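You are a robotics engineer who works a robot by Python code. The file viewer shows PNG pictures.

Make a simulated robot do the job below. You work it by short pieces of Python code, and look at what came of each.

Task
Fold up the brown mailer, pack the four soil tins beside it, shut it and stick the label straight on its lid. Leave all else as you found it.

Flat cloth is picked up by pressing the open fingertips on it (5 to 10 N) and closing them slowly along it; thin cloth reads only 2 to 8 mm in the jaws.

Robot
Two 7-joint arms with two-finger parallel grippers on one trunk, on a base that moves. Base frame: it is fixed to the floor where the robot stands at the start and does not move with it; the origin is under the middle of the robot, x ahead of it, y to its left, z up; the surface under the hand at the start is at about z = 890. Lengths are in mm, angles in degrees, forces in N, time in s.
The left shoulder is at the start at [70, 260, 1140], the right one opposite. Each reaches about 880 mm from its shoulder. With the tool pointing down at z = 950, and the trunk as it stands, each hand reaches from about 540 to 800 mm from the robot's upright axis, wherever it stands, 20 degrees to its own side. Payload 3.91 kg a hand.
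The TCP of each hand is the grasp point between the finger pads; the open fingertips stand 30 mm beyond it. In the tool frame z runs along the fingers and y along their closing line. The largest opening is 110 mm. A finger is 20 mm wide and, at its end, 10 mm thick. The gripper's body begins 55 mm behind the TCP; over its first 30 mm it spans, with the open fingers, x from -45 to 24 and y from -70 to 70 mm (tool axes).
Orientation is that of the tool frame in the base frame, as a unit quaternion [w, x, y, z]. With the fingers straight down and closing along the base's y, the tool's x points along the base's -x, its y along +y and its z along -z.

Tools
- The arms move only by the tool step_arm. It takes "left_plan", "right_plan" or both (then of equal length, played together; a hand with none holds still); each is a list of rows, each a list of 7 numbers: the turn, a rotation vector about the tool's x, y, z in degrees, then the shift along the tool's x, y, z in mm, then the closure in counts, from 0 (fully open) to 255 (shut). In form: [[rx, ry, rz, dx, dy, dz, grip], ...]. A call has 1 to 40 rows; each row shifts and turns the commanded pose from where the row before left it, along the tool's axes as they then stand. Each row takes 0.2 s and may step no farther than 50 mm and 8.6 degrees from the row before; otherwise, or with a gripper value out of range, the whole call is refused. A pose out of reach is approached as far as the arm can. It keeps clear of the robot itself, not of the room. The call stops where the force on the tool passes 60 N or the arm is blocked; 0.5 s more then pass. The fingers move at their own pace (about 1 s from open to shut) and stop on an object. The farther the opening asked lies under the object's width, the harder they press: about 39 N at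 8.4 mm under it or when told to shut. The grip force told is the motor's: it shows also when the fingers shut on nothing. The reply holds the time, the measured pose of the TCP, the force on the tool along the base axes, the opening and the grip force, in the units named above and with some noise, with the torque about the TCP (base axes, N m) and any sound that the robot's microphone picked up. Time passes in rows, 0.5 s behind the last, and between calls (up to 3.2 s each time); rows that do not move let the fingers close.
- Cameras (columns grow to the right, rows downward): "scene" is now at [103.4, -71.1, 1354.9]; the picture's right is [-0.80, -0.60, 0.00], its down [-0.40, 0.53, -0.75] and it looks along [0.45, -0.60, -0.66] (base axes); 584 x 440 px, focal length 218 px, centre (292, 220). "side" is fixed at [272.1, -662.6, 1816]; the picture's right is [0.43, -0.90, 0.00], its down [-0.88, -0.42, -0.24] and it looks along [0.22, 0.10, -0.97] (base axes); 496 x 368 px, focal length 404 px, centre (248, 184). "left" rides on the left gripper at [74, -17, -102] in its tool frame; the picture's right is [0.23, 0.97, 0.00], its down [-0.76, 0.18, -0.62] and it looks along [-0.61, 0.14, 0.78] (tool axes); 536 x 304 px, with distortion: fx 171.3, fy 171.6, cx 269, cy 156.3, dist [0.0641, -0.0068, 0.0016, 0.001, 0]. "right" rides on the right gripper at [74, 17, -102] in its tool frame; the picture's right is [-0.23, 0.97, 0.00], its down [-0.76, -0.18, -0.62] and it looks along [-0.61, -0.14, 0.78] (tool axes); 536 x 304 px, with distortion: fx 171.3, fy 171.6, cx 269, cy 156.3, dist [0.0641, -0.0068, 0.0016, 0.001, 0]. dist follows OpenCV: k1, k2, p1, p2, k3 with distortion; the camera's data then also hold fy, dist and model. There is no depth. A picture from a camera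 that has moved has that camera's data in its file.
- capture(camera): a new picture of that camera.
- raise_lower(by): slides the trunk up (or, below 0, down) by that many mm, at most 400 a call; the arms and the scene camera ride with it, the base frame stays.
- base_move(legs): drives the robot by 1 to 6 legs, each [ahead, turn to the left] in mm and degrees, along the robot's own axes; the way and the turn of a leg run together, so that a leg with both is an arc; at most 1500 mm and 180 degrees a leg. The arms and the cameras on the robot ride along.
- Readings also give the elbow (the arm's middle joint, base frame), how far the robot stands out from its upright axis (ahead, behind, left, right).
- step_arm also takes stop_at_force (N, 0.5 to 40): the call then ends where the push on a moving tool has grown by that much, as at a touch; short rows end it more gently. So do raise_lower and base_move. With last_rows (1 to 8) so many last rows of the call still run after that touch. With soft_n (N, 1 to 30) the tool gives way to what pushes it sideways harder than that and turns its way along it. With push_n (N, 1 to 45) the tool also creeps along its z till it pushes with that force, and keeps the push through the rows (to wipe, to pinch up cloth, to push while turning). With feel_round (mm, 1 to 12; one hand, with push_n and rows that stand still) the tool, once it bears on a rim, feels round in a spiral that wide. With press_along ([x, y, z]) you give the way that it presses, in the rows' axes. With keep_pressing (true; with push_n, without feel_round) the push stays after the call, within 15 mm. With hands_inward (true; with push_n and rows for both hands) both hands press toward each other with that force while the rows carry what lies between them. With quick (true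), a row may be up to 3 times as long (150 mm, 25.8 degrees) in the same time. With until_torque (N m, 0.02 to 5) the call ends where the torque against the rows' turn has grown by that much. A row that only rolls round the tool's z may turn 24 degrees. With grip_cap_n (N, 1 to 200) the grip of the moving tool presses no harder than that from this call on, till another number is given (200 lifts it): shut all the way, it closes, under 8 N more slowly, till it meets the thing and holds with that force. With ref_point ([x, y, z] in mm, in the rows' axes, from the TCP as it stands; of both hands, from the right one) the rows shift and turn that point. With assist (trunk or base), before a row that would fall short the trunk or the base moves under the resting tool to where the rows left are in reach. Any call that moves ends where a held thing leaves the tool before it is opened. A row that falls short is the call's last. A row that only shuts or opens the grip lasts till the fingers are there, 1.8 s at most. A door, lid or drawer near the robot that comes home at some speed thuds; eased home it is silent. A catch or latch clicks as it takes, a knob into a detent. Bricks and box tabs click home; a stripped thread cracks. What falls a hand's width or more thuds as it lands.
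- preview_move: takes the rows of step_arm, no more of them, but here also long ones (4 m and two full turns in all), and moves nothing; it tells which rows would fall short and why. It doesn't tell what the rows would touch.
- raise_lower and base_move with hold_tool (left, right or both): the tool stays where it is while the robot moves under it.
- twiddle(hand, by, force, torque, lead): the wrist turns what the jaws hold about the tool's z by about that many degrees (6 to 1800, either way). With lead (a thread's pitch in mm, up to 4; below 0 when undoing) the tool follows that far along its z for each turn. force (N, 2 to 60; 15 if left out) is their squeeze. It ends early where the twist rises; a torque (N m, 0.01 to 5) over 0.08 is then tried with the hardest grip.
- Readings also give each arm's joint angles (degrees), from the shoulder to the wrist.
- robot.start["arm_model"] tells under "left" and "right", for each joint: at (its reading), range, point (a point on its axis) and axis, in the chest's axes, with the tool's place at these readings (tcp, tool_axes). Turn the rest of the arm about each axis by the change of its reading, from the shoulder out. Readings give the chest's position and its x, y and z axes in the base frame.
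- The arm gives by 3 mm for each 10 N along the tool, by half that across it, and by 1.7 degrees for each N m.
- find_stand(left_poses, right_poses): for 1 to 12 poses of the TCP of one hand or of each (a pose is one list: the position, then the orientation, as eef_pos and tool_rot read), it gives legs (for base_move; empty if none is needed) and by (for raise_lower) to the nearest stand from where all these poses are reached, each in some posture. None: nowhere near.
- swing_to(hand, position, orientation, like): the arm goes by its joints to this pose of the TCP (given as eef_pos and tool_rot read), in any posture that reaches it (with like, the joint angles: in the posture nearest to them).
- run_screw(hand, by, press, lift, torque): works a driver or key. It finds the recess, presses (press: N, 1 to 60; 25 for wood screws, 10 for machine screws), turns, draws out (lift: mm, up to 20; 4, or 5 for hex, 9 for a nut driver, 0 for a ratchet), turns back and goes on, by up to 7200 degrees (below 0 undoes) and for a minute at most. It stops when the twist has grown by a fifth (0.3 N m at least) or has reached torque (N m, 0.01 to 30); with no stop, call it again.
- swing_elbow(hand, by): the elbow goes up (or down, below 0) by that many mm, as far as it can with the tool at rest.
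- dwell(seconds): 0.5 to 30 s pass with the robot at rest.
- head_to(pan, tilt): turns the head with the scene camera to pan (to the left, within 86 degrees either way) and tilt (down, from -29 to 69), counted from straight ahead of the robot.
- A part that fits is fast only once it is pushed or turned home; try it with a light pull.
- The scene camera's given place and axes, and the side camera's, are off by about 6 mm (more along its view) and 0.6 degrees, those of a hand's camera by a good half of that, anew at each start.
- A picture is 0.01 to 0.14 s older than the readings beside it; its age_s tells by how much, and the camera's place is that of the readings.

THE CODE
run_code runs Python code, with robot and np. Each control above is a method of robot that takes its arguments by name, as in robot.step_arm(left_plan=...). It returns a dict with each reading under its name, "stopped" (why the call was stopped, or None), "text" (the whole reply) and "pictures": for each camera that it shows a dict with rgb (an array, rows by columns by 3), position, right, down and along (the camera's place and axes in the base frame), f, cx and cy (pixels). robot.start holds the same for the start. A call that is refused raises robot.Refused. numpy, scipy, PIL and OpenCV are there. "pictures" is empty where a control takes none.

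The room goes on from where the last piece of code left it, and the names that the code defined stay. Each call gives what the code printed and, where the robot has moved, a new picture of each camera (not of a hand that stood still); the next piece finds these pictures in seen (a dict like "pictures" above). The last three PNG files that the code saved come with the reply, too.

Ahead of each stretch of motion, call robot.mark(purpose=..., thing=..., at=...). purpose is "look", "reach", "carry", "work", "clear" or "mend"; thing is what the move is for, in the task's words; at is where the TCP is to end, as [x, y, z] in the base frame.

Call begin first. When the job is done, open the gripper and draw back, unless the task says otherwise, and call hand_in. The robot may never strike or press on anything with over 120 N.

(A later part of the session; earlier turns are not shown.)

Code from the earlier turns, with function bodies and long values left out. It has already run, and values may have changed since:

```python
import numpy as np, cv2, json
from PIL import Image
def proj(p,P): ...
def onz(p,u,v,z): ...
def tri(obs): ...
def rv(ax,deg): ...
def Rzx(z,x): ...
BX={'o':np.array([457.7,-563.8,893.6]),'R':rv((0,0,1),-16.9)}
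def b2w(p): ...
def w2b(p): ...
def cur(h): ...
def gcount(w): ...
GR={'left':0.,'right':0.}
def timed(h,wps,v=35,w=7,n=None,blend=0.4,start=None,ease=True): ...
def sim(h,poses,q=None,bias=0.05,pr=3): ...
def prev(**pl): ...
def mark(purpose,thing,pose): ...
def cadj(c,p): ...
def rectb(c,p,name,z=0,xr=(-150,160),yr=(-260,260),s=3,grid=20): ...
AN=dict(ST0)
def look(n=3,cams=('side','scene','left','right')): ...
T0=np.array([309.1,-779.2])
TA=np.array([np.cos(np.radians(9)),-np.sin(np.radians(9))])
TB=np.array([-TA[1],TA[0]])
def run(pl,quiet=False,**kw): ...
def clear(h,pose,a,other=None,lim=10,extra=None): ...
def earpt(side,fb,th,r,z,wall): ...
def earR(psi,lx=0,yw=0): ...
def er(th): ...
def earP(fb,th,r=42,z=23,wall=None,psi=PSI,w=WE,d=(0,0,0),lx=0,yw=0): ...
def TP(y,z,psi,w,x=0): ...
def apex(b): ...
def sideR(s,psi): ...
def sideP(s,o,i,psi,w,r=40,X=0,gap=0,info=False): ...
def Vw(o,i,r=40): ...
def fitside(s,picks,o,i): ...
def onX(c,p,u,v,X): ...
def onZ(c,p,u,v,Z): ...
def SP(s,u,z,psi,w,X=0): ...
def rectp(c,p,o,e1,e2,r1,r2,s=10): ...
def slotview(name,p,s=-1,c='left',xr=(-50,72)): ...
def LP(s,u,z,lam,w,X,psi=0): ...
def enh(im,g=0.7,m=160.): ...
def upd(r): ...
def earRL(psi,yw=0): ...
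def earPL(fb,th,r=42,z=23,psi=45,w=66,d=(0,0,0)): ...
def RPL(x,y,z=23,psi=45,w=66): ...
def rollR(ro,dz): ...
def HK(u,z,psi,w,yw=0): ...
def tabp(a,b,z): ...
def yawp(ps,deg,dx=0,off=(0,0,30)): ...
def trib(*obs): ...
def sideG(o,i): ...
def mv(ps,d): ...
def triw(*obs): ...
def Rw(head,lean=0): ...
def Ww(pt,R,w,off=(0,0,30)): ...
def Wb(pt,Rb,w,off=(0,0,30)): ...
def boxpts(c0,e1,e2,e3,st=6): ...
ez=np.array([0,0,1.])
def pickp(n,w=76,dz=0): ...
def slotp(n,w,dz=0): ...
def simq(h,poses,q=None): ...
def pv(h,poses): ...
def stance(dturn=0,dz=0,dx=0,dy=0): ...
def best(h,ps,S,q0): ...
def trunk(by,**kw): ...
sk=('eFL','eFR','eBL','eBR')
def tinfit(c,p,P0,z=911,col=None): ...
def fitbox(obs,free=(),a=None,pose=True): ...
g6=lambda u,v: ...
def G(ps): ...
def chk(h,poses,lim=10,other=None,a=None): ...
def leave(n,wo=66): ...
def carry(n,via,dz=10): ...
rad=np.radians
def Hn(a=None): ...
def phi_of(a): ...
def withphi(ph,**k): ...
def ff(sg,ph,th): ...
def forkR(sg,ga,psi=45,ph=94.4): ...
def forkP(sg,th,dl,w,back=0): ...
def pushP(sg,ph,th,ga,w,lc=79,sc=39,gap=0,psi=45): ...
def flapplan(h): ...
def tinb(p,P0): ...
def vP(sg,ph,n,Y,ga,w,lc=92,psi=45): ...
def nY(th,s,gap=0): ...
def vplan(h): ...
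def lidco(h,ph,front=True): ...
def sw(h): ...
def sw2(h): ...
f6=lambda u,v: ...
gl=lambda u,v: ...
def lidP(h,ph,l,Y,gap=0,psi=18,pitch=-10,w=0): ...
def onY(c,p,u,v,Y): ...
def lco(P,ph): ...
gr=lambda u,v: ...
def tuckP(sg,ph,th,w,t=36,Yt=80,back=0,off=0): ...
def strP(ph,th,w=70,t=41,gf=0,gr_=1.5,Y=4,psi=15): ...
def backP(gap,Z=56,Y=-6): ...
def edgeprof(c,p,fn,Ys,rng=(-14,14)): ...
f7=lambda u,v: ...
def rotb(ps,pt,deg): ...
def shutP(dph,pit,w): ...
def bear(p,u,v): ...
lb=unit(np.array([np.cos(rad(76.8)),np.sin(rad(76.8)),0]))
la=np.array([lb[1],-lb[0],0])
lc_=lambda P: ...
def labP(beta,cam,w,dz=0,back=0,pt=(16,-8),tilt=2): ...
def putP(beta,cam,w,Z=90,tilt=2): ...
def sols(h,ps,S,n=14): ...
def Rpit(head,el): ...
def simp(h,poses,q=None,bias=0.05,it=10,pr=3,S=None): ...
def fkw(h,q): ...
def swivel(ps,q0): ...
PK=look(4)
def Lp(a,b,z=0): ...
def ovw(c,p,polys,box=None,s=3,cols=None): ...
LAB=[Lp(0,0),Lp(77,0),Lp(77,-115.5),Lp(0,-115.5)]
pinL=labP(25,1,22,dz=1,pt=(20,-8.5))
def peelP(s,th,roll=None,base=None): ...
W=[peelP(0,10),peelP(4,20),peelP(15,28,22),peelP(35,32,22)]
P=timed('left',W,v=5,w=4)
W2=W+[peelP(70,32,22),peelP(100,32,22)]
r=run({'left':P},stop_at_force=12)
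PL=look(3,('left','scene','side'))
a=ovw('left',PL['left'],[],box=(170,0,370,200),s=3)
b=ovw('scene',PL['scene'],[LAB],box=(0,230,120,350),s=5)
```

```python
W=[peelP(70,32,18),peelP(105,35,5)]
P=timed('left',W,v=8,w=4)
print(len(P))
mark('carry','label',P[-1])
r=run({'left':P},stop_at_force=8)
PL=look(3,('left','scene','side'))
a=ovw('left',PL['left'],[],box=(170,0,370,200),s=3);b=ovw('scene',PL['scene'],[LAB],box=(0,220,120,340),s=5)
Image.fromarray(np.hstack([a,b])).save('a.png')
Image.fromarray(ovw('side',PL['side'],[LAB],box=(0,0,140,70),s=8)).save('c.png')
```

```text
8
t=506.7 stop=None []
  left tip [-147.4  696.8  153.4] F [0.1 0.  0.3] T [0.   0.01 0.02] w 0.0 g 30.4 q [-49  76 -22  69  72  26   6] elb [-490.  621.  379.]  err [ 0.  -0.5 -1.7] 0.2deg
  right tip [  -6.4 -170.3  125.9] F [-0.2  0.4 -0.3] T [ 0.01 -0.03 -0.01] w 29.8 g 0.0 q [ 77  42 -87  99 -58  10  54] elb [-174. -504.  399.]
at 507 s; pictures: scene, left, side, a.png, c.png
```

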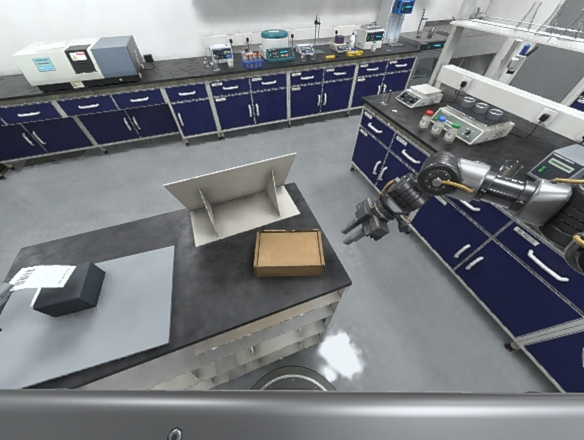

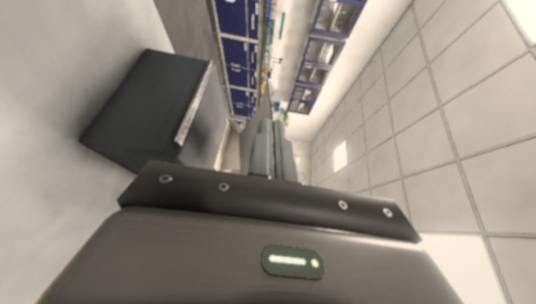

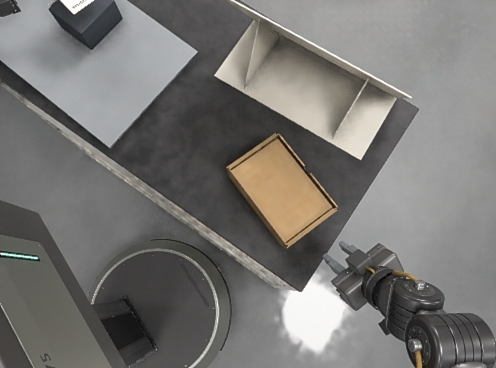

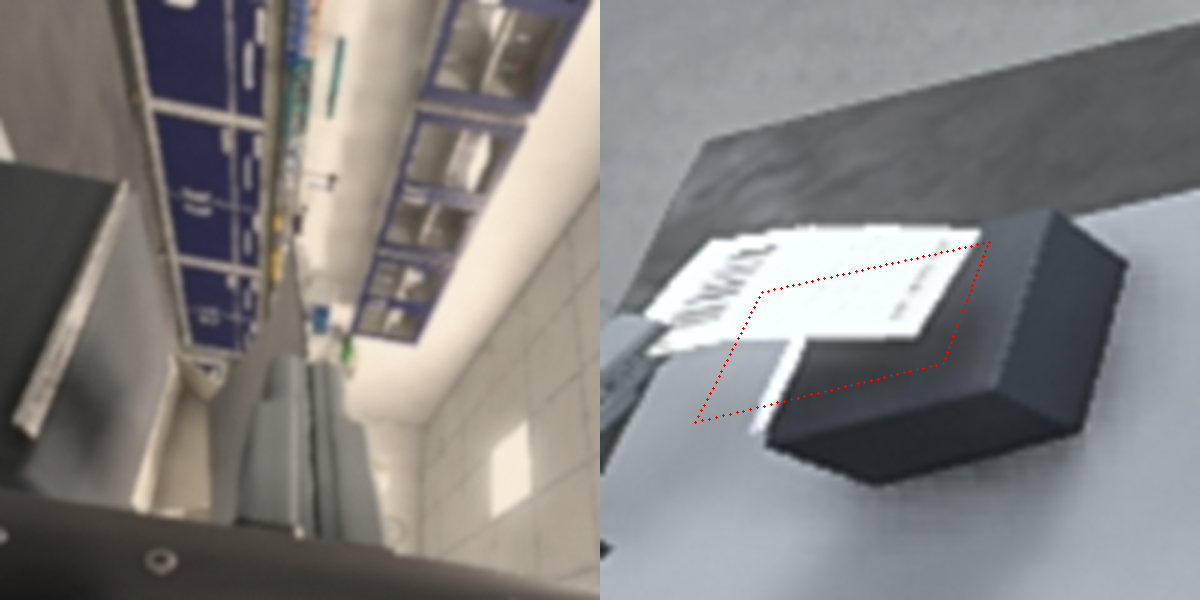

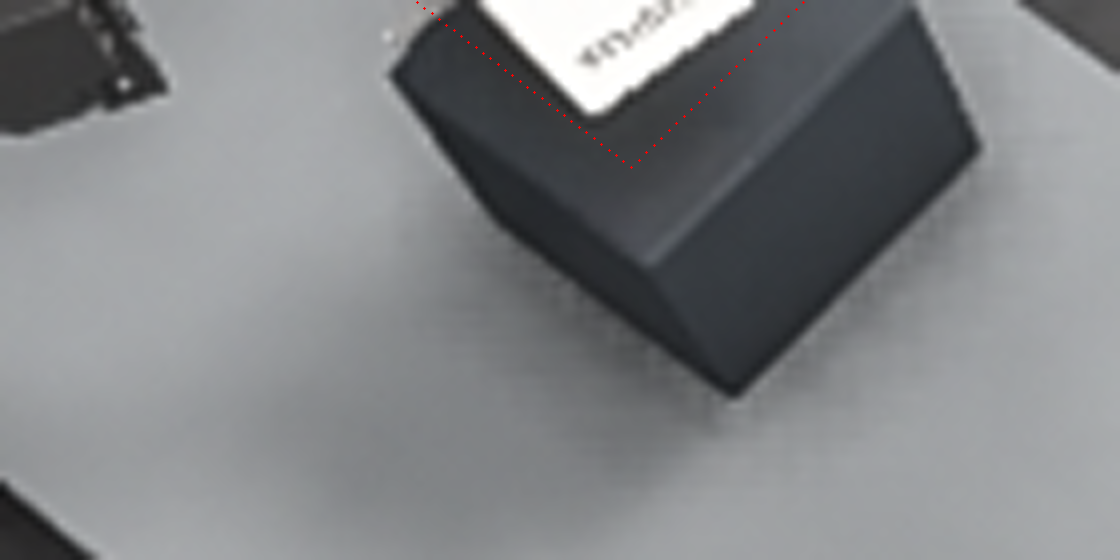

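```python
Pc,e=triw(('side',PL['side'],74.2,15.2),('scene',PL['scene'],63.5,287.5));print(Pc,e,lc_(Pc))
Pc0,e=triw(('side',PK['side'],78.3,21.3),('scene',PK['scene'],69.4,293.7));print(Pc0,e,lc_(Pc0))
h=cur('left');print(lc_(h[0]+30*h[1][:,2]))
print(AN, sk)
Image.fromarray(rectb('side',PK['side'],None,z=68,xr=(-100,100),yr=(-130,130),s=4.4,grid=20)).save('a.png')
Image.fromarray(rectb('scene',PK['scene'],None,z=68,xr=(-100,100),yr=(-130,130),s=4.4,grid=20)).save('b.png')
Image.fromarray(rectb('right',PK['right'],None,z=68,xr=(-100,100),yr=(-130,130),s=4.4,grid=20)).save('c.png')
```

```text
[ 636.8  -50.1 1014.8] [1.4, 1.4] [  -6.7 -131.4 1014.8]
[646.9 -33.5 970.4] [1.1, 1.1] [-6.000e-01 -1.129e+02  9.704e+02]
[  19.9  -31.5 1045.5]
{'f': 84.7, 'b': 91.0, 'lid': 91.5, 'tuck': 87, 'eFL': 90, 'eFR': 90, 'eBL': 90, 'eBR': 90, 'oL': 90, 'oR': 90, 'iL': 180, 'iR': 180, 'dL': 88, 'dR': 88} ('eFL', 'eFR', 'eBL', 'eBR')
at 507 s; pictures: a.png, b.png, c.png
```

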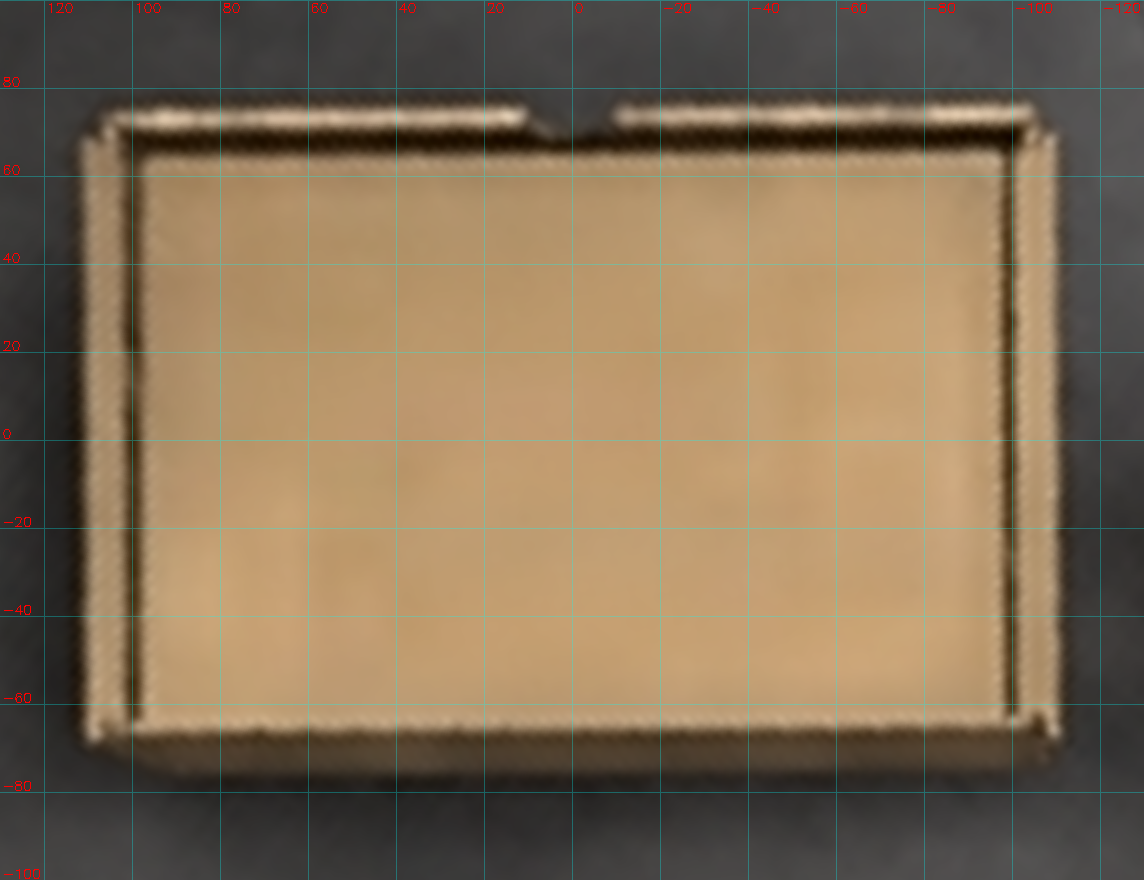

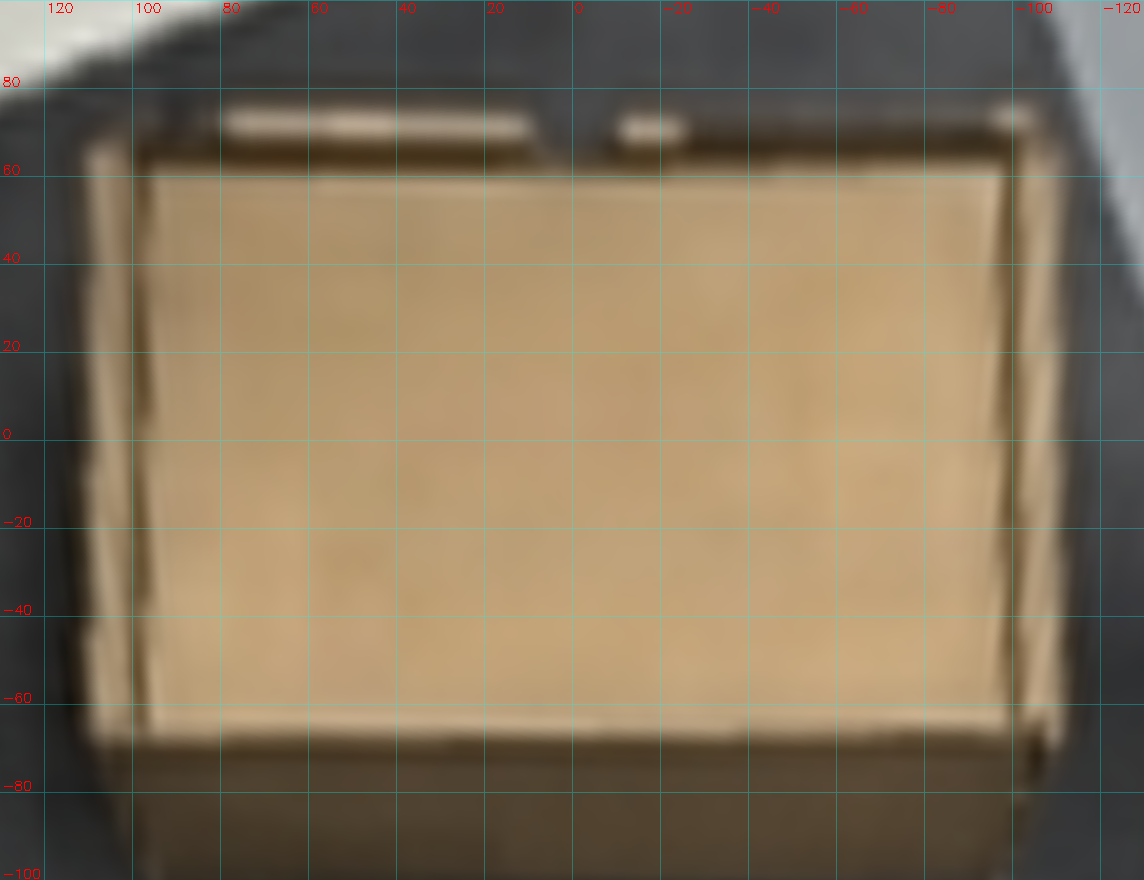

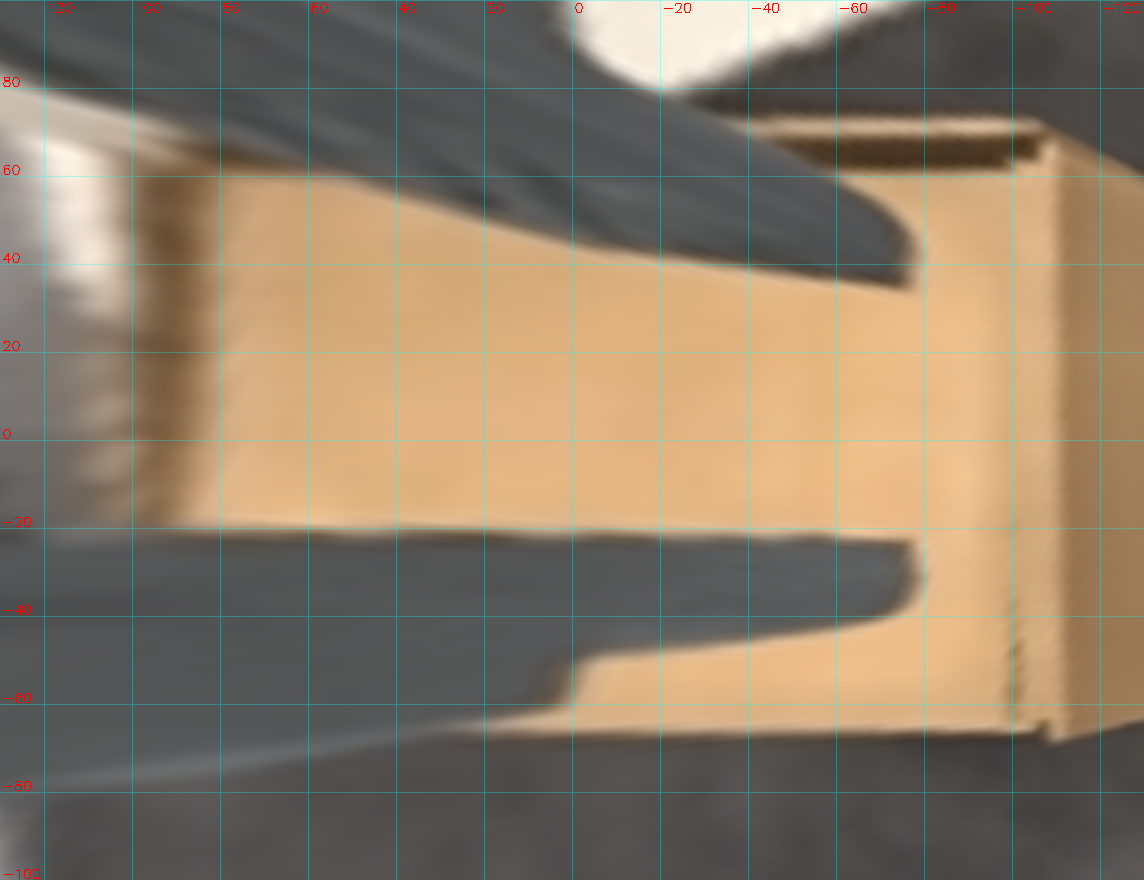

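```python
RL0=np.c_[la,lb,ez]
def putL(Z,roll=5,dyaw=0,dx=0,dy=0,g=255):
    Rn=BX['R']@rv((0,0,1),dyaw)@rv((1,0,0),roll)
    c0=Lp(20,-8.5,1); cn=b2w(np.array([-39.5+20+dx,56.5-8.5+dy,Z]))
    M=Rn@RL0.T
    return (cn+M@(pinL[0]-c0),M@pinL[1],g)
hov=putL(116,5,2)
mid=mv(putL(150,5,6),(-25,150,0))
mid=mid if isinstance(mid,tuple) else mid[0]
P=timed('left',[mid,hov],v=42,w=6)
print(len(P));chk('left',P,lim=15,other=(*cur('right'),GR['right']))
prev(left=P)
```

```text
18
every row is in reach
at 507 s; pictures: scene, side
```

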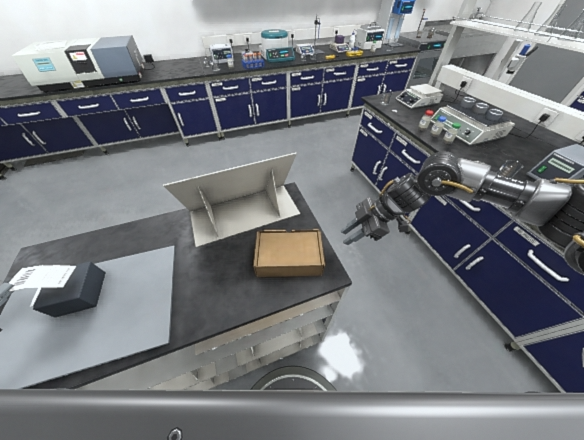

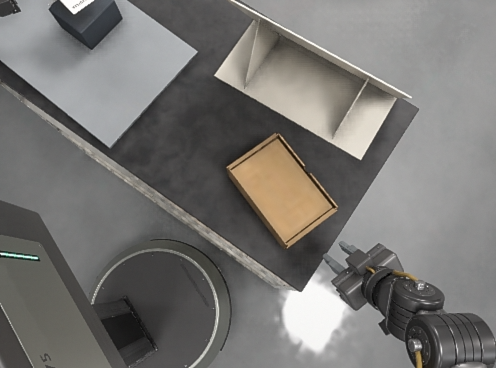

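```python
q=sim('left',P,pr=3)
mark('carry','label',hov)
r=run({'left':P+[hov]})
PH=look(4)
Image.fromarray(rectb('side',PH['side'],None,z=100,xr=(-100,100),yr=(-130,130),s=4.4,grid=20)).save('a.png')
Image.fromarray(ovw('scene',PH['scene'],[],box=(220,190,360,300),s=8)).save('b.png')
Image.fromarray(ovw('right',PH['right'],[],box=(120,0,420,220),s=4)).save('c.png')
```

```text
0 [-51  78 -22  72  73  23   4] err 0.0 marg 11 elbow [-485.  626.  386.] wr [-437.  706.  171.]
3 [-48  84 -31  97  73  13 -17] err 0.0 marg 11 elbow [-457.  632.  409.] wr [-414.  620.  179.]
6 [-35  78 -35 116  58   5 -40] err 0.0 marg 26 elbow [-468.  624.  371.] wr [-386.  520.  178.]
9 [-20  63 -40 127  44  -6 -60] err 0.0 marg 17 elbow [-477.  585.  278.] wr [-355.  420.  165.]
12 [ -8  43 -46 129  36 -17 -77] err 0.0 marg 15 elbow [-456.  502.  176.] wr [-325.  311.  145.]
15 [ -1  25 -52 120  34 -20 -88] err 0.0 marg 24 elbow [-427.  395.  113.] wr [-298.  200.  120.]
17 [  1  20 -54 116  34 -19 -90] err 0.0 marg 28 elbow [-416.  361.  102.] wr [-290.  164.  112.]
t=510.9 stop=None []
  left tip [-18.8  46.4 115.7] F [0.2 0.5 0.6] T [ 0.   -0.01 -0.01] w 0.0 g 29.6 q [ -1  18 -50 116  31 -19 -91] elb [-427.  349.   98.]  err [ 0.6 -1.8 -0.1] 0.5deg
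  right tip [  -6.4 -170.4  125.9] F [-0.8  0.   0.3] T [0.02 0.02 0.03] w 29.8 g 0.1 q [ 77  42 -88  99 -57  10  54] elb [-174. -504.  399.]
at 511 s; pictures: scene, left, side, a.png, b.png, c.png
```

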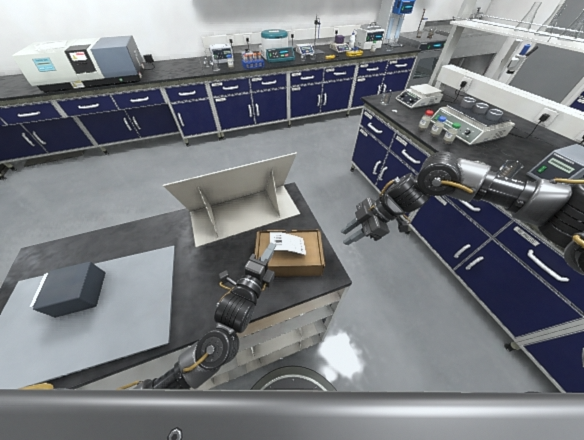

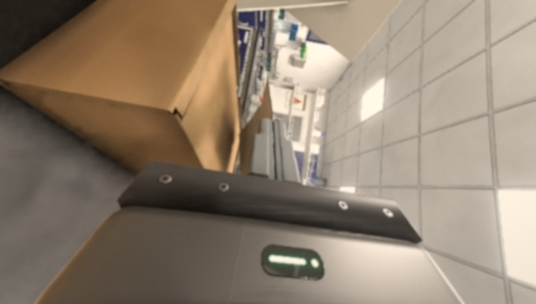

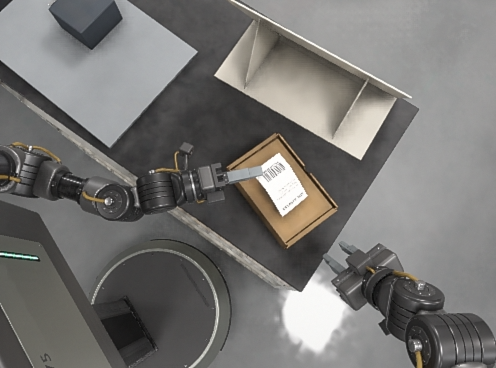

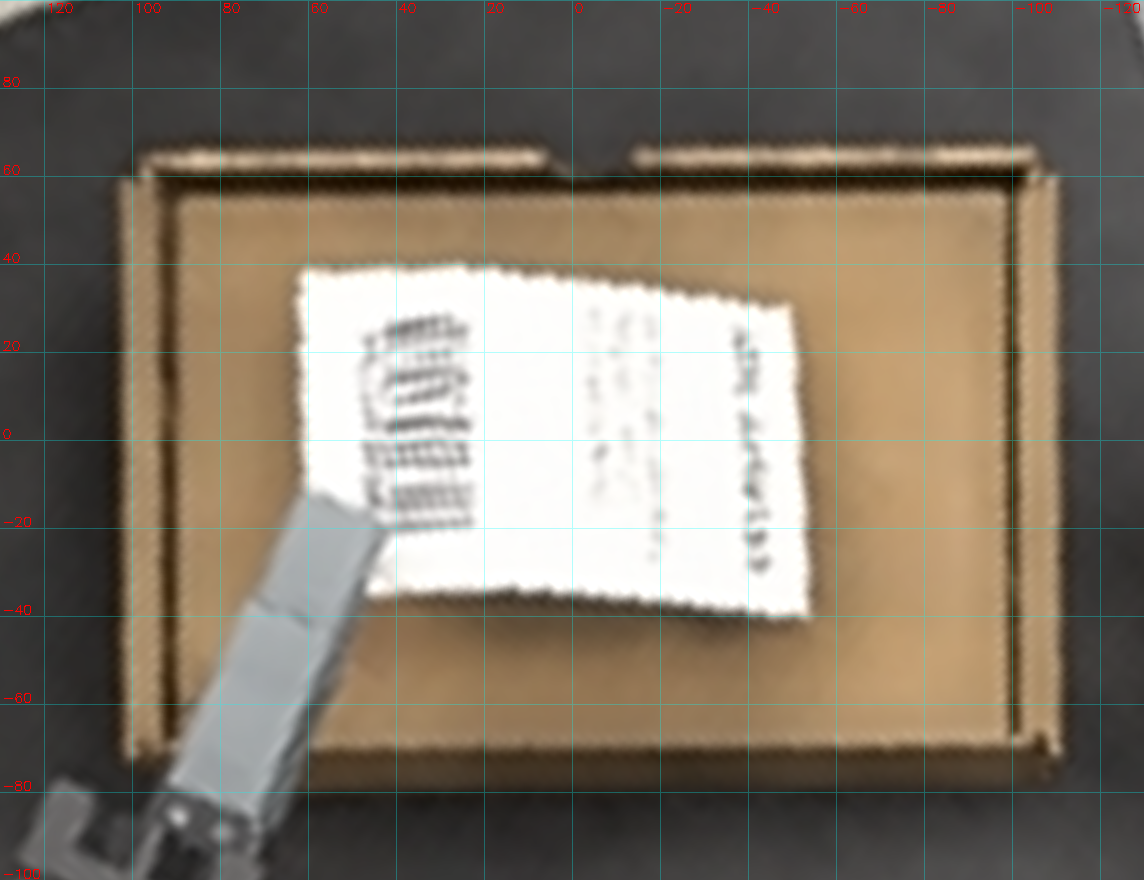

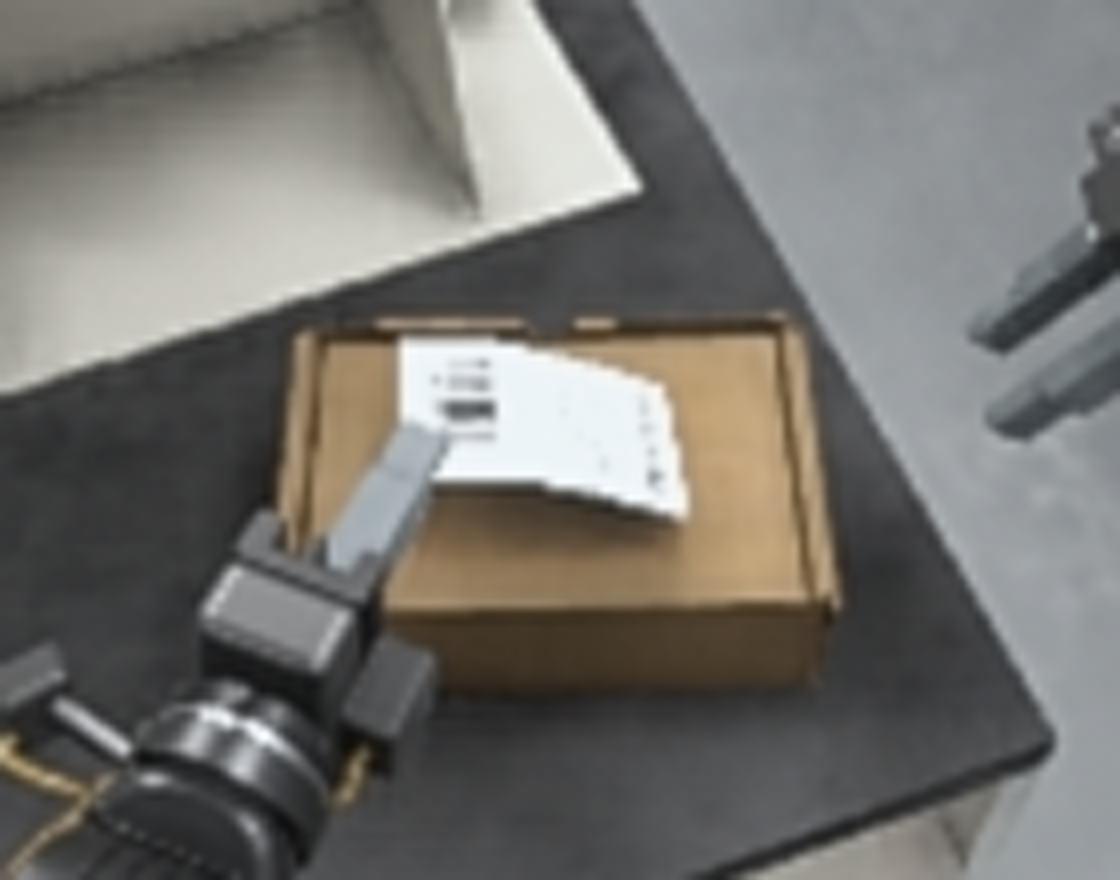

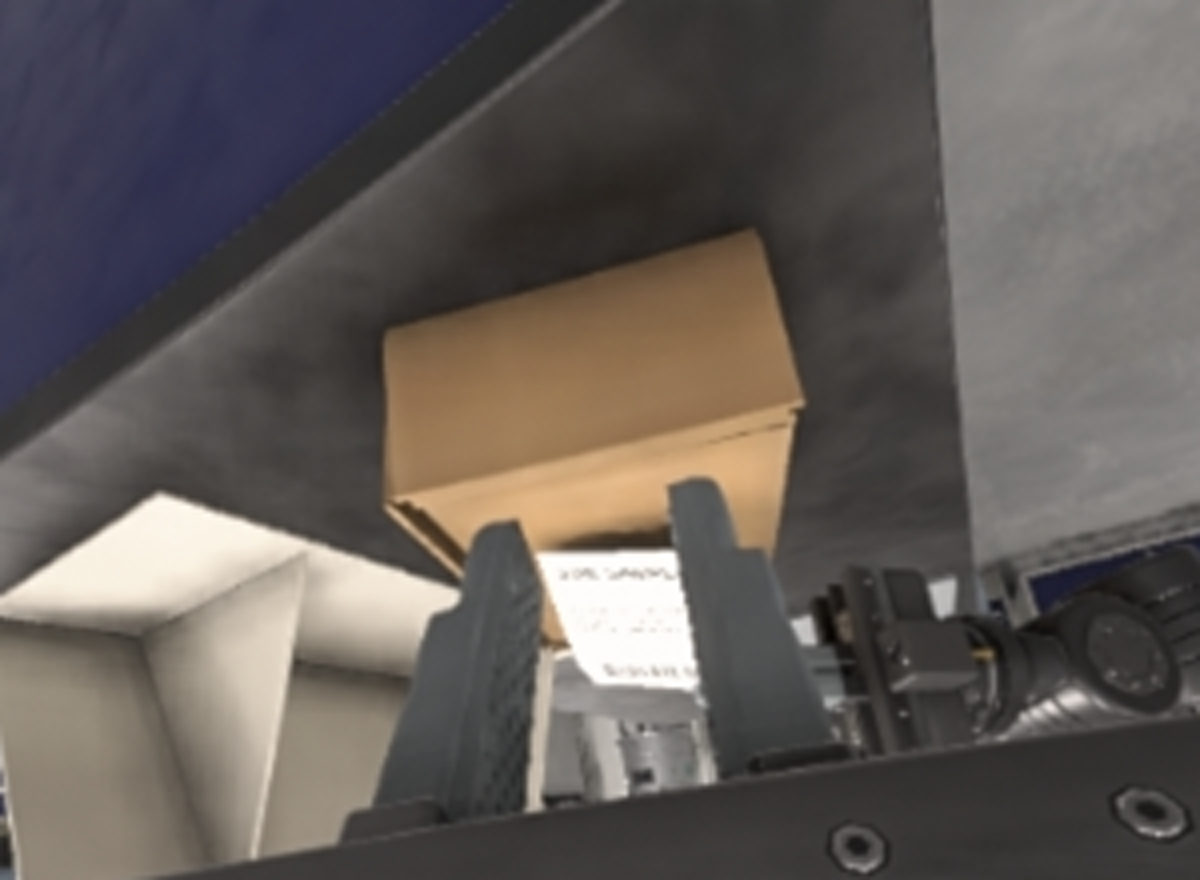

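```python
def zoomg(p,box,s,step=5):
    im=cv2.resize(p['rgb'][box[1]:box[3],box[0]:box[2]],None,fx=s,fy=s,interpolation=cv2.INTER_CUBIC).copy()
    for u in range(int(np.ceil(box[0]/step))*step,box[2],step):
        for v in range(int(np.ceil(box[1]/step))*step,box[3],step):
            cv2.circle(im,(int((u-box[0])*s),int((v-box[1])*s)),1,(255,0,0),-1)
        if u%10==0:cv2.putText(im,str(u),(int((u-box[0])*s)-12,12),0,0.45,(0,255,255),1)
    for v in range(int(np.ceil(box[1]/10))*10,box[3],10):cv2.putText(im,str(v),(2,int((v-box[1])*s)+4),0,0.45,(0,255,255),1)
    return im
Image.fromarray(zoomg(PH['side'],(245,145,320,225),12)).save('a.png')
Image.fromarray(zoomg(PH['scene'],(255,220,325,270),15)).save('b.png')
Image.fromarray(np.vstack([zoomg(PH['right'],(230,120,330,185),9),zoomg(PH['left'],(210,70,310,135),9)])).save('c.png')
```

```text
at 511 s; pictures: a.png, b.png, c.png
```

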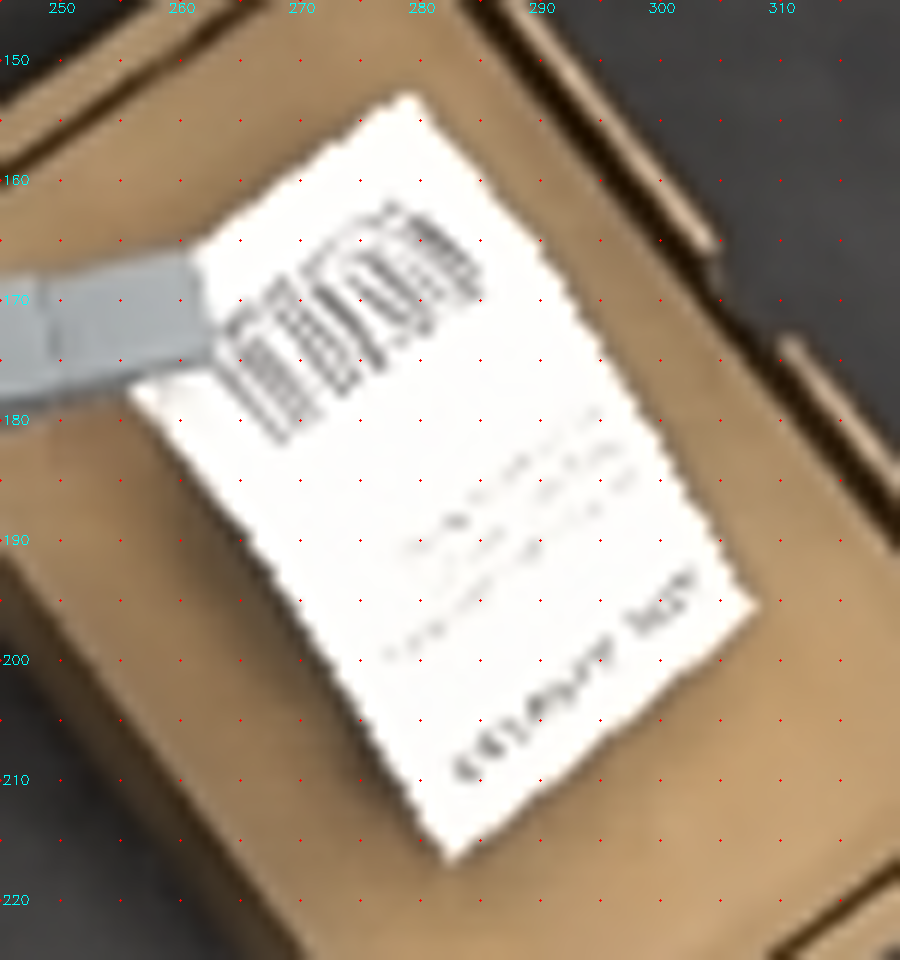

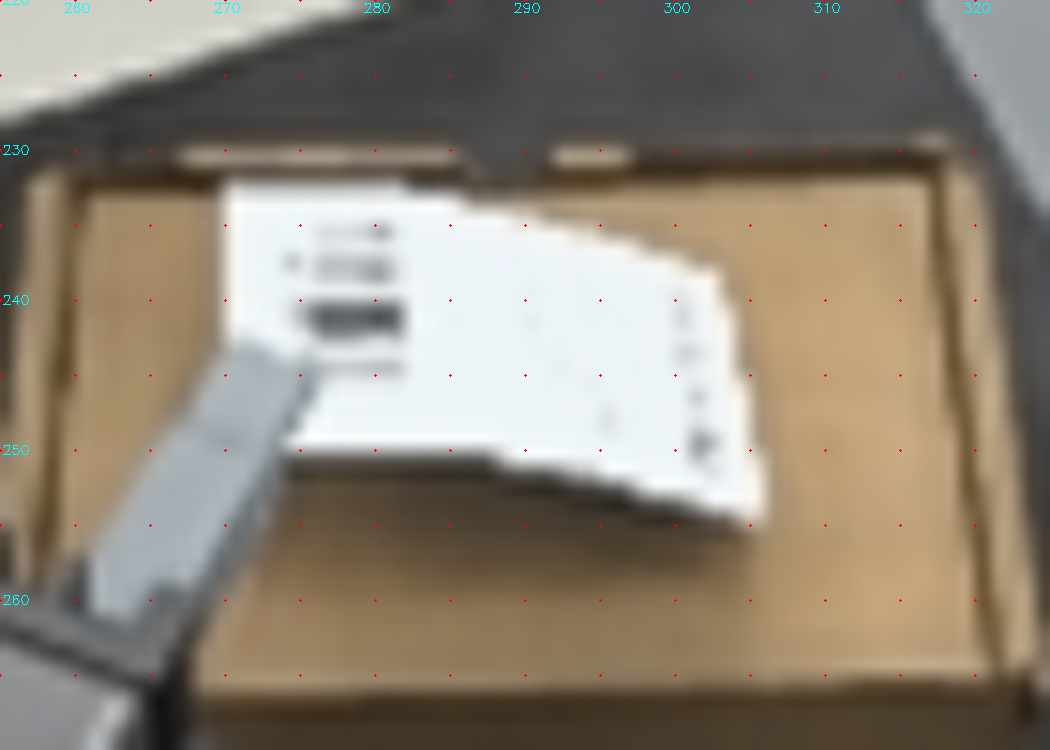

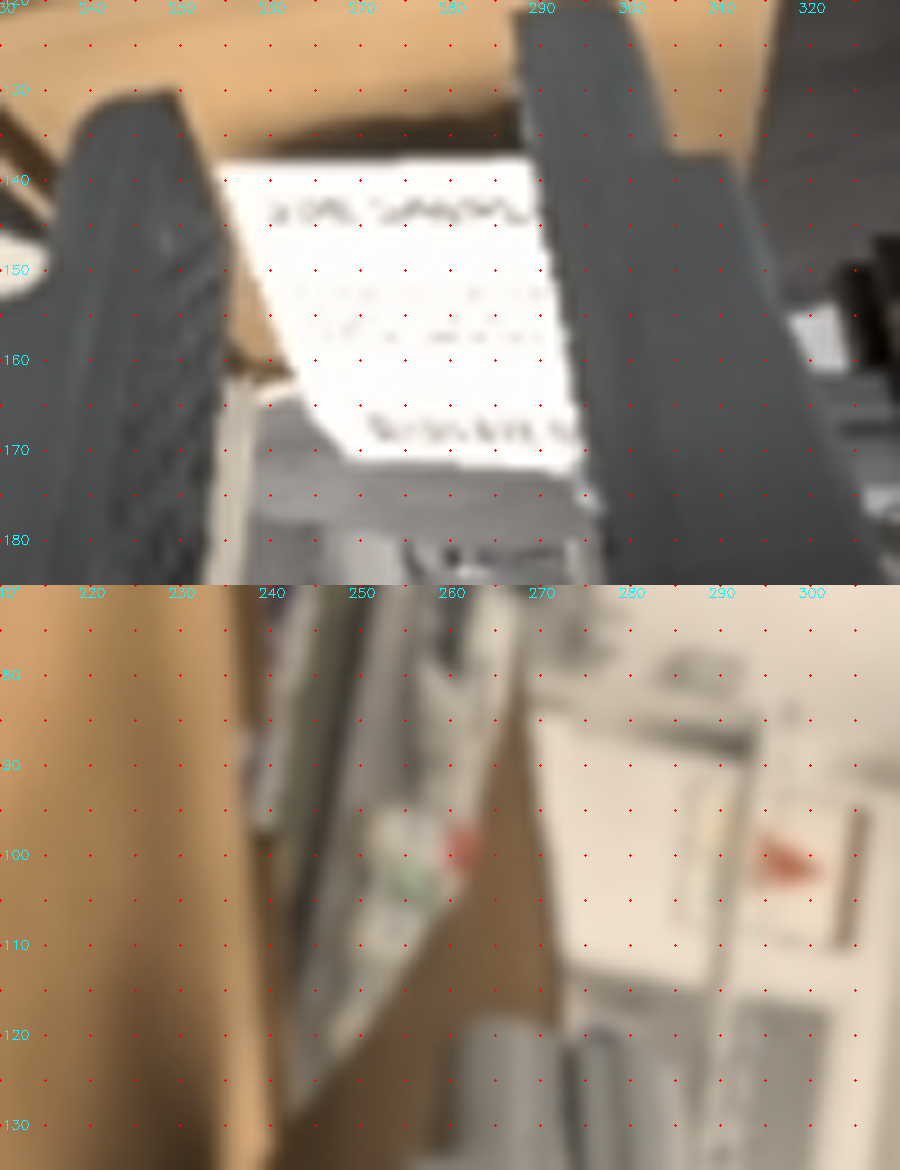

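```python
def tb(PP,**o):
    P,e=tri([(cadj(c,PP[c]),*uv) for c,uv in o.items()]);return w2b(P).round(1),e
print('FF',tb(PH,side=(308.3,195.3),right=(253.8,138),left=(242,130)),tb(PH,side=(308.3,195.3),right=(253.8,138)),tb(PH,side=(308.3,195.3),scene=(303,237.8)))
print('FB',tb(PH,side=(282.6,217.2),scene=(306.2,255.3)))
print('NF',tb(PH,side=(279.3,152.3),left=(267.5,78)),tb(PH,side=(279.3,152.3),scene=(269.8,232)))
print('K1',tb(PH,side=(290.3,165.5),right=(268.5,171),left=(261.5,104)))
for Z in (80,85,90,95):
    p=b2w(np.array([0,0,Z]));Q=onz(cadj('side',PH['side']),282.6,217.2,p[2]);print(Z,w2b(Q).round(1),proj(cadj('right',PH['right']),Q).round(1))
for uv in ((255.6,177.3),(261,165.5)):
    print(w2b(onz(cadj('side',PH['side']),*uv,892+116)).round(1))
h=cur('left');print((BX['R'].T@h[1]).round(3));print((BX['R'].T@hov[1]).round(3))
```

```text
FF (array([ 39. , -45.2,  71.4]), [1.5, 4.3, 5.2]) (array([ 37.4, -46.4,  68.9]), [1.7, 1.7]) (array([ 38.9, -47.5,  68.4]), [1.1, 1.1])
FB (array([-37.4, -53.5,  81.1]), [0.6, 0.6])
NF (array([ 37.1,  60. , 104.5]), [1.4, 1.4]) (array([ 38.1,  61.3, 104.4]), [0.1, 0.1])
K1 (array([ 34.5,  25.3, 106.5]), [4.4, 6.3, 5.6])
80 [-37.  -52.8  80. ] [[298.5 133.6]]
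85 [-37.9 -53.2  85. ] [[299.7 136.3]]
90 [-38.7 -53.6  90. ] [[300.9 139. ]]
95 [-39.5 -54.   95. ] [[302.1 141.8]]
[-37.8  44.  115.9]
[-13.5  58.  115.9]
[[ 0.388  0.043  0.921]
 [ 0.919 -0.1   -0.382]
 [ 0.076  0.994 -0.078]]
[[ 0.391  0.035  0.92 ]
 [ 0.917 -0.101 -0.386]
 [ 0.079  0.994 -0.072]]
at 511 s; pictures: none, as the robot has not moved
```

```python
def wipeP(X,Y,Z,lean=22,w=30):
    # (X,Y,Z): the lowest edge of the fingertips
    z=np.array([0,np.sin(rad(lean)),-np.cos(rad(lean))]);x=np.array([0,-np.cos(rad(lean)),-np.sin(rad(lean))])
    Rb=Rzx(z,x);tip=np.array([X,Y,Z])-10*x
    R=BX['R']@Rb
    return (b2w(tip)-30*R[:,2],R,gcount(w))
print((BX['R'].T@cur('right')[1]).round(2),(BX['R'].T@wipeP(0,0,0)[1]).round(2))
l1=putL(115,6,-1.5,dx=1.5,dy=-4)
layL=putL(93,12,-1.5,dx=1.5,dy=-4.5)
hovR=wipeP(0,-66,96)
PLf=timed('left',[l1,layL],v=6,w=2,n=9)
PRt=timed('right',[hovR],n=9)
chk('left',PLf,lim=12,other=hovR);print('R');chk('right',PRt,lim=12,other=layL)
ext=timed('right',[wipeP(0,-50,68),wipeP(0,52,68)],v=15,start=hovR)
prev(left=PLf+[layL]*len(ext),right=PRt+ext)
q=sim('right',PRt+ext,pr=4);q=sim('left',PLf,pr=4)
print(clear('right',wipeP(0,-50,68),AN,layL,30))
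```

```text
[[ 0.   -1.   -0.  ]
 [-0.82 -0.    0.57]
 [-0.57  0.   -0.82]] [[-0.   -1.    0.  ]
 [-0.93  0.    0.37]
 [-0.37  0.   -0.93]]
8 [-18.  44.  93.] ['lid/k- 12']
R
every row is in reach
0 [ 77  42 -88  99 -57  10  55] err 0.0 marg 27 elbow [-170. -500.  399.] wr [ -15. -327.  373.]
4 [ 79  31 -91  97 -60   2  63] err 0.0 marg 24 elbow [-128. -439.  402.] wr [  -5. -242.  375.]
8 [ 82  20 -95  93 -62  -1  69] err 0.0 marg 22 elbow [-101. -377.  410.] wr [   1. -169.  375.]
12 [ 79  16 -97  88 -59  -2  68] err 0.0 marg 25 elbow [ -95. -346.  395.] wr [   3. -138.  349.]
16 [ 79   7 -97  82 -59  -2  71] err 0.0 marg 25 elbow [ -87. -291.  392.] wr [  3. -80. 347.]
19 [ 79   3 -97  78 -59  -2  71] err 0.0 marg 25 elbow [ -86. -263.  391.] wr [  3. -51. 347.]
0 [ -1  19 -51 116  31 -19 -90] err 0.0 marg 28 elbow [-425.  355.  100.] wr [-289.  165.  112.]
4 [  1  21 -52 115  29 -20 -90] err 0.0 marg 29 elbow [-413.  369.  105.] wr [-281.  176.  109.]
8 [  2  21 -53 113  30 -20 -92] err 0.0 marg 31 elbow [-411.  369.  105.] wr [-281.  174.  103.]
['lid/f+ 1']
at 511 s; pictures: scene, side
```

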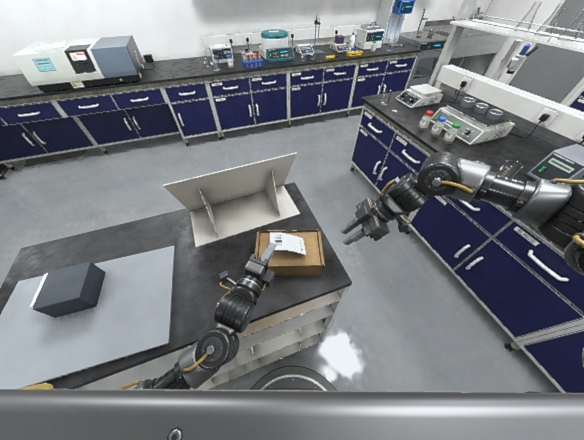

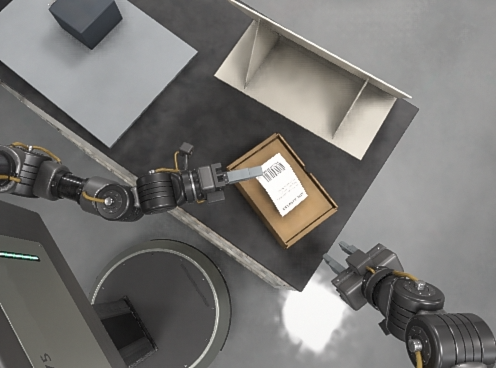

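```python
from scipy.spatial.transform import Rotation as SR
a0=np.array([0.986,0.06,-0.155]);a0/=np.linalg.norm(a0)
def sq(Z,Y,X=-19.5,slope=-0.05,yawd=0,roll=0,g=255):
    t=np.array([1,np.tan(rad(yawd)),slope]);t/=np.linalg.norm(t)
    ax=np.cross(a0,t);M=SR.from_rotvec(ax/np.linalg.norm(ax)*np.arcsin(np.linalg.norm(ax))).as_matrix()
    M=rv(t,roll)@M
    R=BX['R']@M@BX['R'].T@hov[1]
    return (b2w(np.array([X,Y,Z]))-30*R[:,2],R,g)
l1=sq(114,43);layL=sq(95,43.5,roll=5)
PLf=timed('left',[l1],n=8);PRt=timed('right',[hovR],n=8)
P2=timed('left',[layL],n=6,start=l1)
chk('left',PLf+P2,lim=20,other=hovR)
q=sim('left',PLf+P2,pr=4)
for p in ((-281,174,0),(-411,369,0),(-150,110,0)):
    P_=b2w(np.array(p,float));print(p,((P_-T0)[:2]@TA[:2]).round(),((P_-T0)[:2]@TB[:2]).round())
prev(left=PLf+P2,right=PRt+[hovR]*6)
```

```text
2 [-19.  46. 115.] ['oL/body 20']
3 [-19.  45. 115.] ['b/body 20', 'eBL/body 20', 'oL/body 18']
4 [-19.  45. 115.] ['b/body 18', 'eBL/body 18', 'oL/body 16']
5 [-19.  44. 114.] ['b/body 16', 'lid/body 19', 'eBL/body 16', 'oL/body 15', 'iL/body 20']
6 [-19.  43. 114.] ['b/body 15', 'lid/body 18', 'eBL/body 15', 'oL/body 13', 'iL/body 19']
7 [-19.  43. 114.] ['b/body 14', 'lid/body 18', 'eBL/body 15', 'oL/body 13', 'iL/body 19']
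8 [-19.  43. 113.] ['b/body 14', 'lid/body 18', 'eBL/body 15', 'oL/body 13', 'iL/body 19']
9 [-19.  43. 109.] ['b/body 14', 'lid/body 19', 'eBL/body 15', 'oL/body 13', 'iL/body 19']
10 [-19.  43. 105.] ['b/body 15', 'lid/k- 18', 'eBL/body 15', 'oL/body 14', 'iL/body 19']
11 [-19.  43. 100.] ['b/k- 13', 'lid/k- 13', 'eBL/body 16', 'oL/body 14', 'iL/body 20']
12 [-19.  43.  96.] ['b/k- 10', 'lid/k- 10', 'eBL/body 16', 'oL/body 14', 'iL/body 20']
13 [-20.  44.  95.] ['b/k- 9', 'lid/k- 9', 'eBL/body 17', 'oL/body 15', 'iL/body 20']
0 [ -1  19 -51 116  31 -18 -91] err 0.0 marg 28 elbow [-426.  354.  100.] wr [-290.  164.  111.]
4 [  0  20 -52 113  30 -12 -89] err 0.0 marg 31 elbow [-420.  364.  103.] wr [-287.  172.  100.]
8 [  1  21 -53 111  30  -9 -88] err 0.0 marg 33 elbow [-416.  369.  105.] wr [-284.  175.   93.]
12 [  1  22 -54 110  30 -10 -91] err 0.0 marg 34 elbow [-413.  372.  106.] wr [-284.  178.   86.]
13 [  1  22 -54 109  31 -10 -91] err 0.0 marg 35 elbow [-413.  372.  106.] wr [-284.  178.   86.]
Traceback (most recent call last):
  File "code217", line 15, in <module>
    P_=b2w(np.array(p,float));print(p,((P_-T0)[:2]@TA[:2]).round(),((P_-T0)[:2]@TB[:2]).round())
                                        ~~^~~
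ValueError: operands could not be broadcast together with shapes (3,) (2,)
at 511 s; pictures: none, as the robot has not moved
```

```python
robot.mark(purpose='carry',thing='label',at=[round(float(x),1) for x in l1[0]])
r=run({'left':PLf+[l1],'right':PRt+[hovR]})
PH=look(4)
Image.fromarray(rectb('side',PH['side'],None,z=90,xr=(-100,100),yr=(-130,130),s=4.4,grid=20)).save('a.png')
Image.fromarray(np.hstack([zoomg(PH['side'],(245,145,320,225),8),zoomg(PH['scene'],(255,210,325,290),8)])).save('b.png')
Image.fromarray(zoomg(PH['right'],(150,40,390,220),5,10)).save('c.png')
```

```text
t=512.9 stop=None []
  left tip [-18.5  41.9 112.3] F [ 0.2 -0.2  0.2] T [0.02 0.   0.  ] w 0.0 g 30.4 q [  0  20 -51 111  28  -9 -88] elb [-420.  365.  103.]  err [ 1.  -1.  -1.6] 0.4deg
  right tip [ -2.3 -56.6 100.2] F [-0.6  0.7  0.4] T [ 0.   -0.01  0.01] w 29.8 g 0.0 q [ 80  20 -92  93 -64  -2  68] elb [-100. -375.  403.]  err [-2.2  0.3  0.6] 0.5deg
at 513 s; pictures: scene, right, left, side, a.png, b.png, c.png
```

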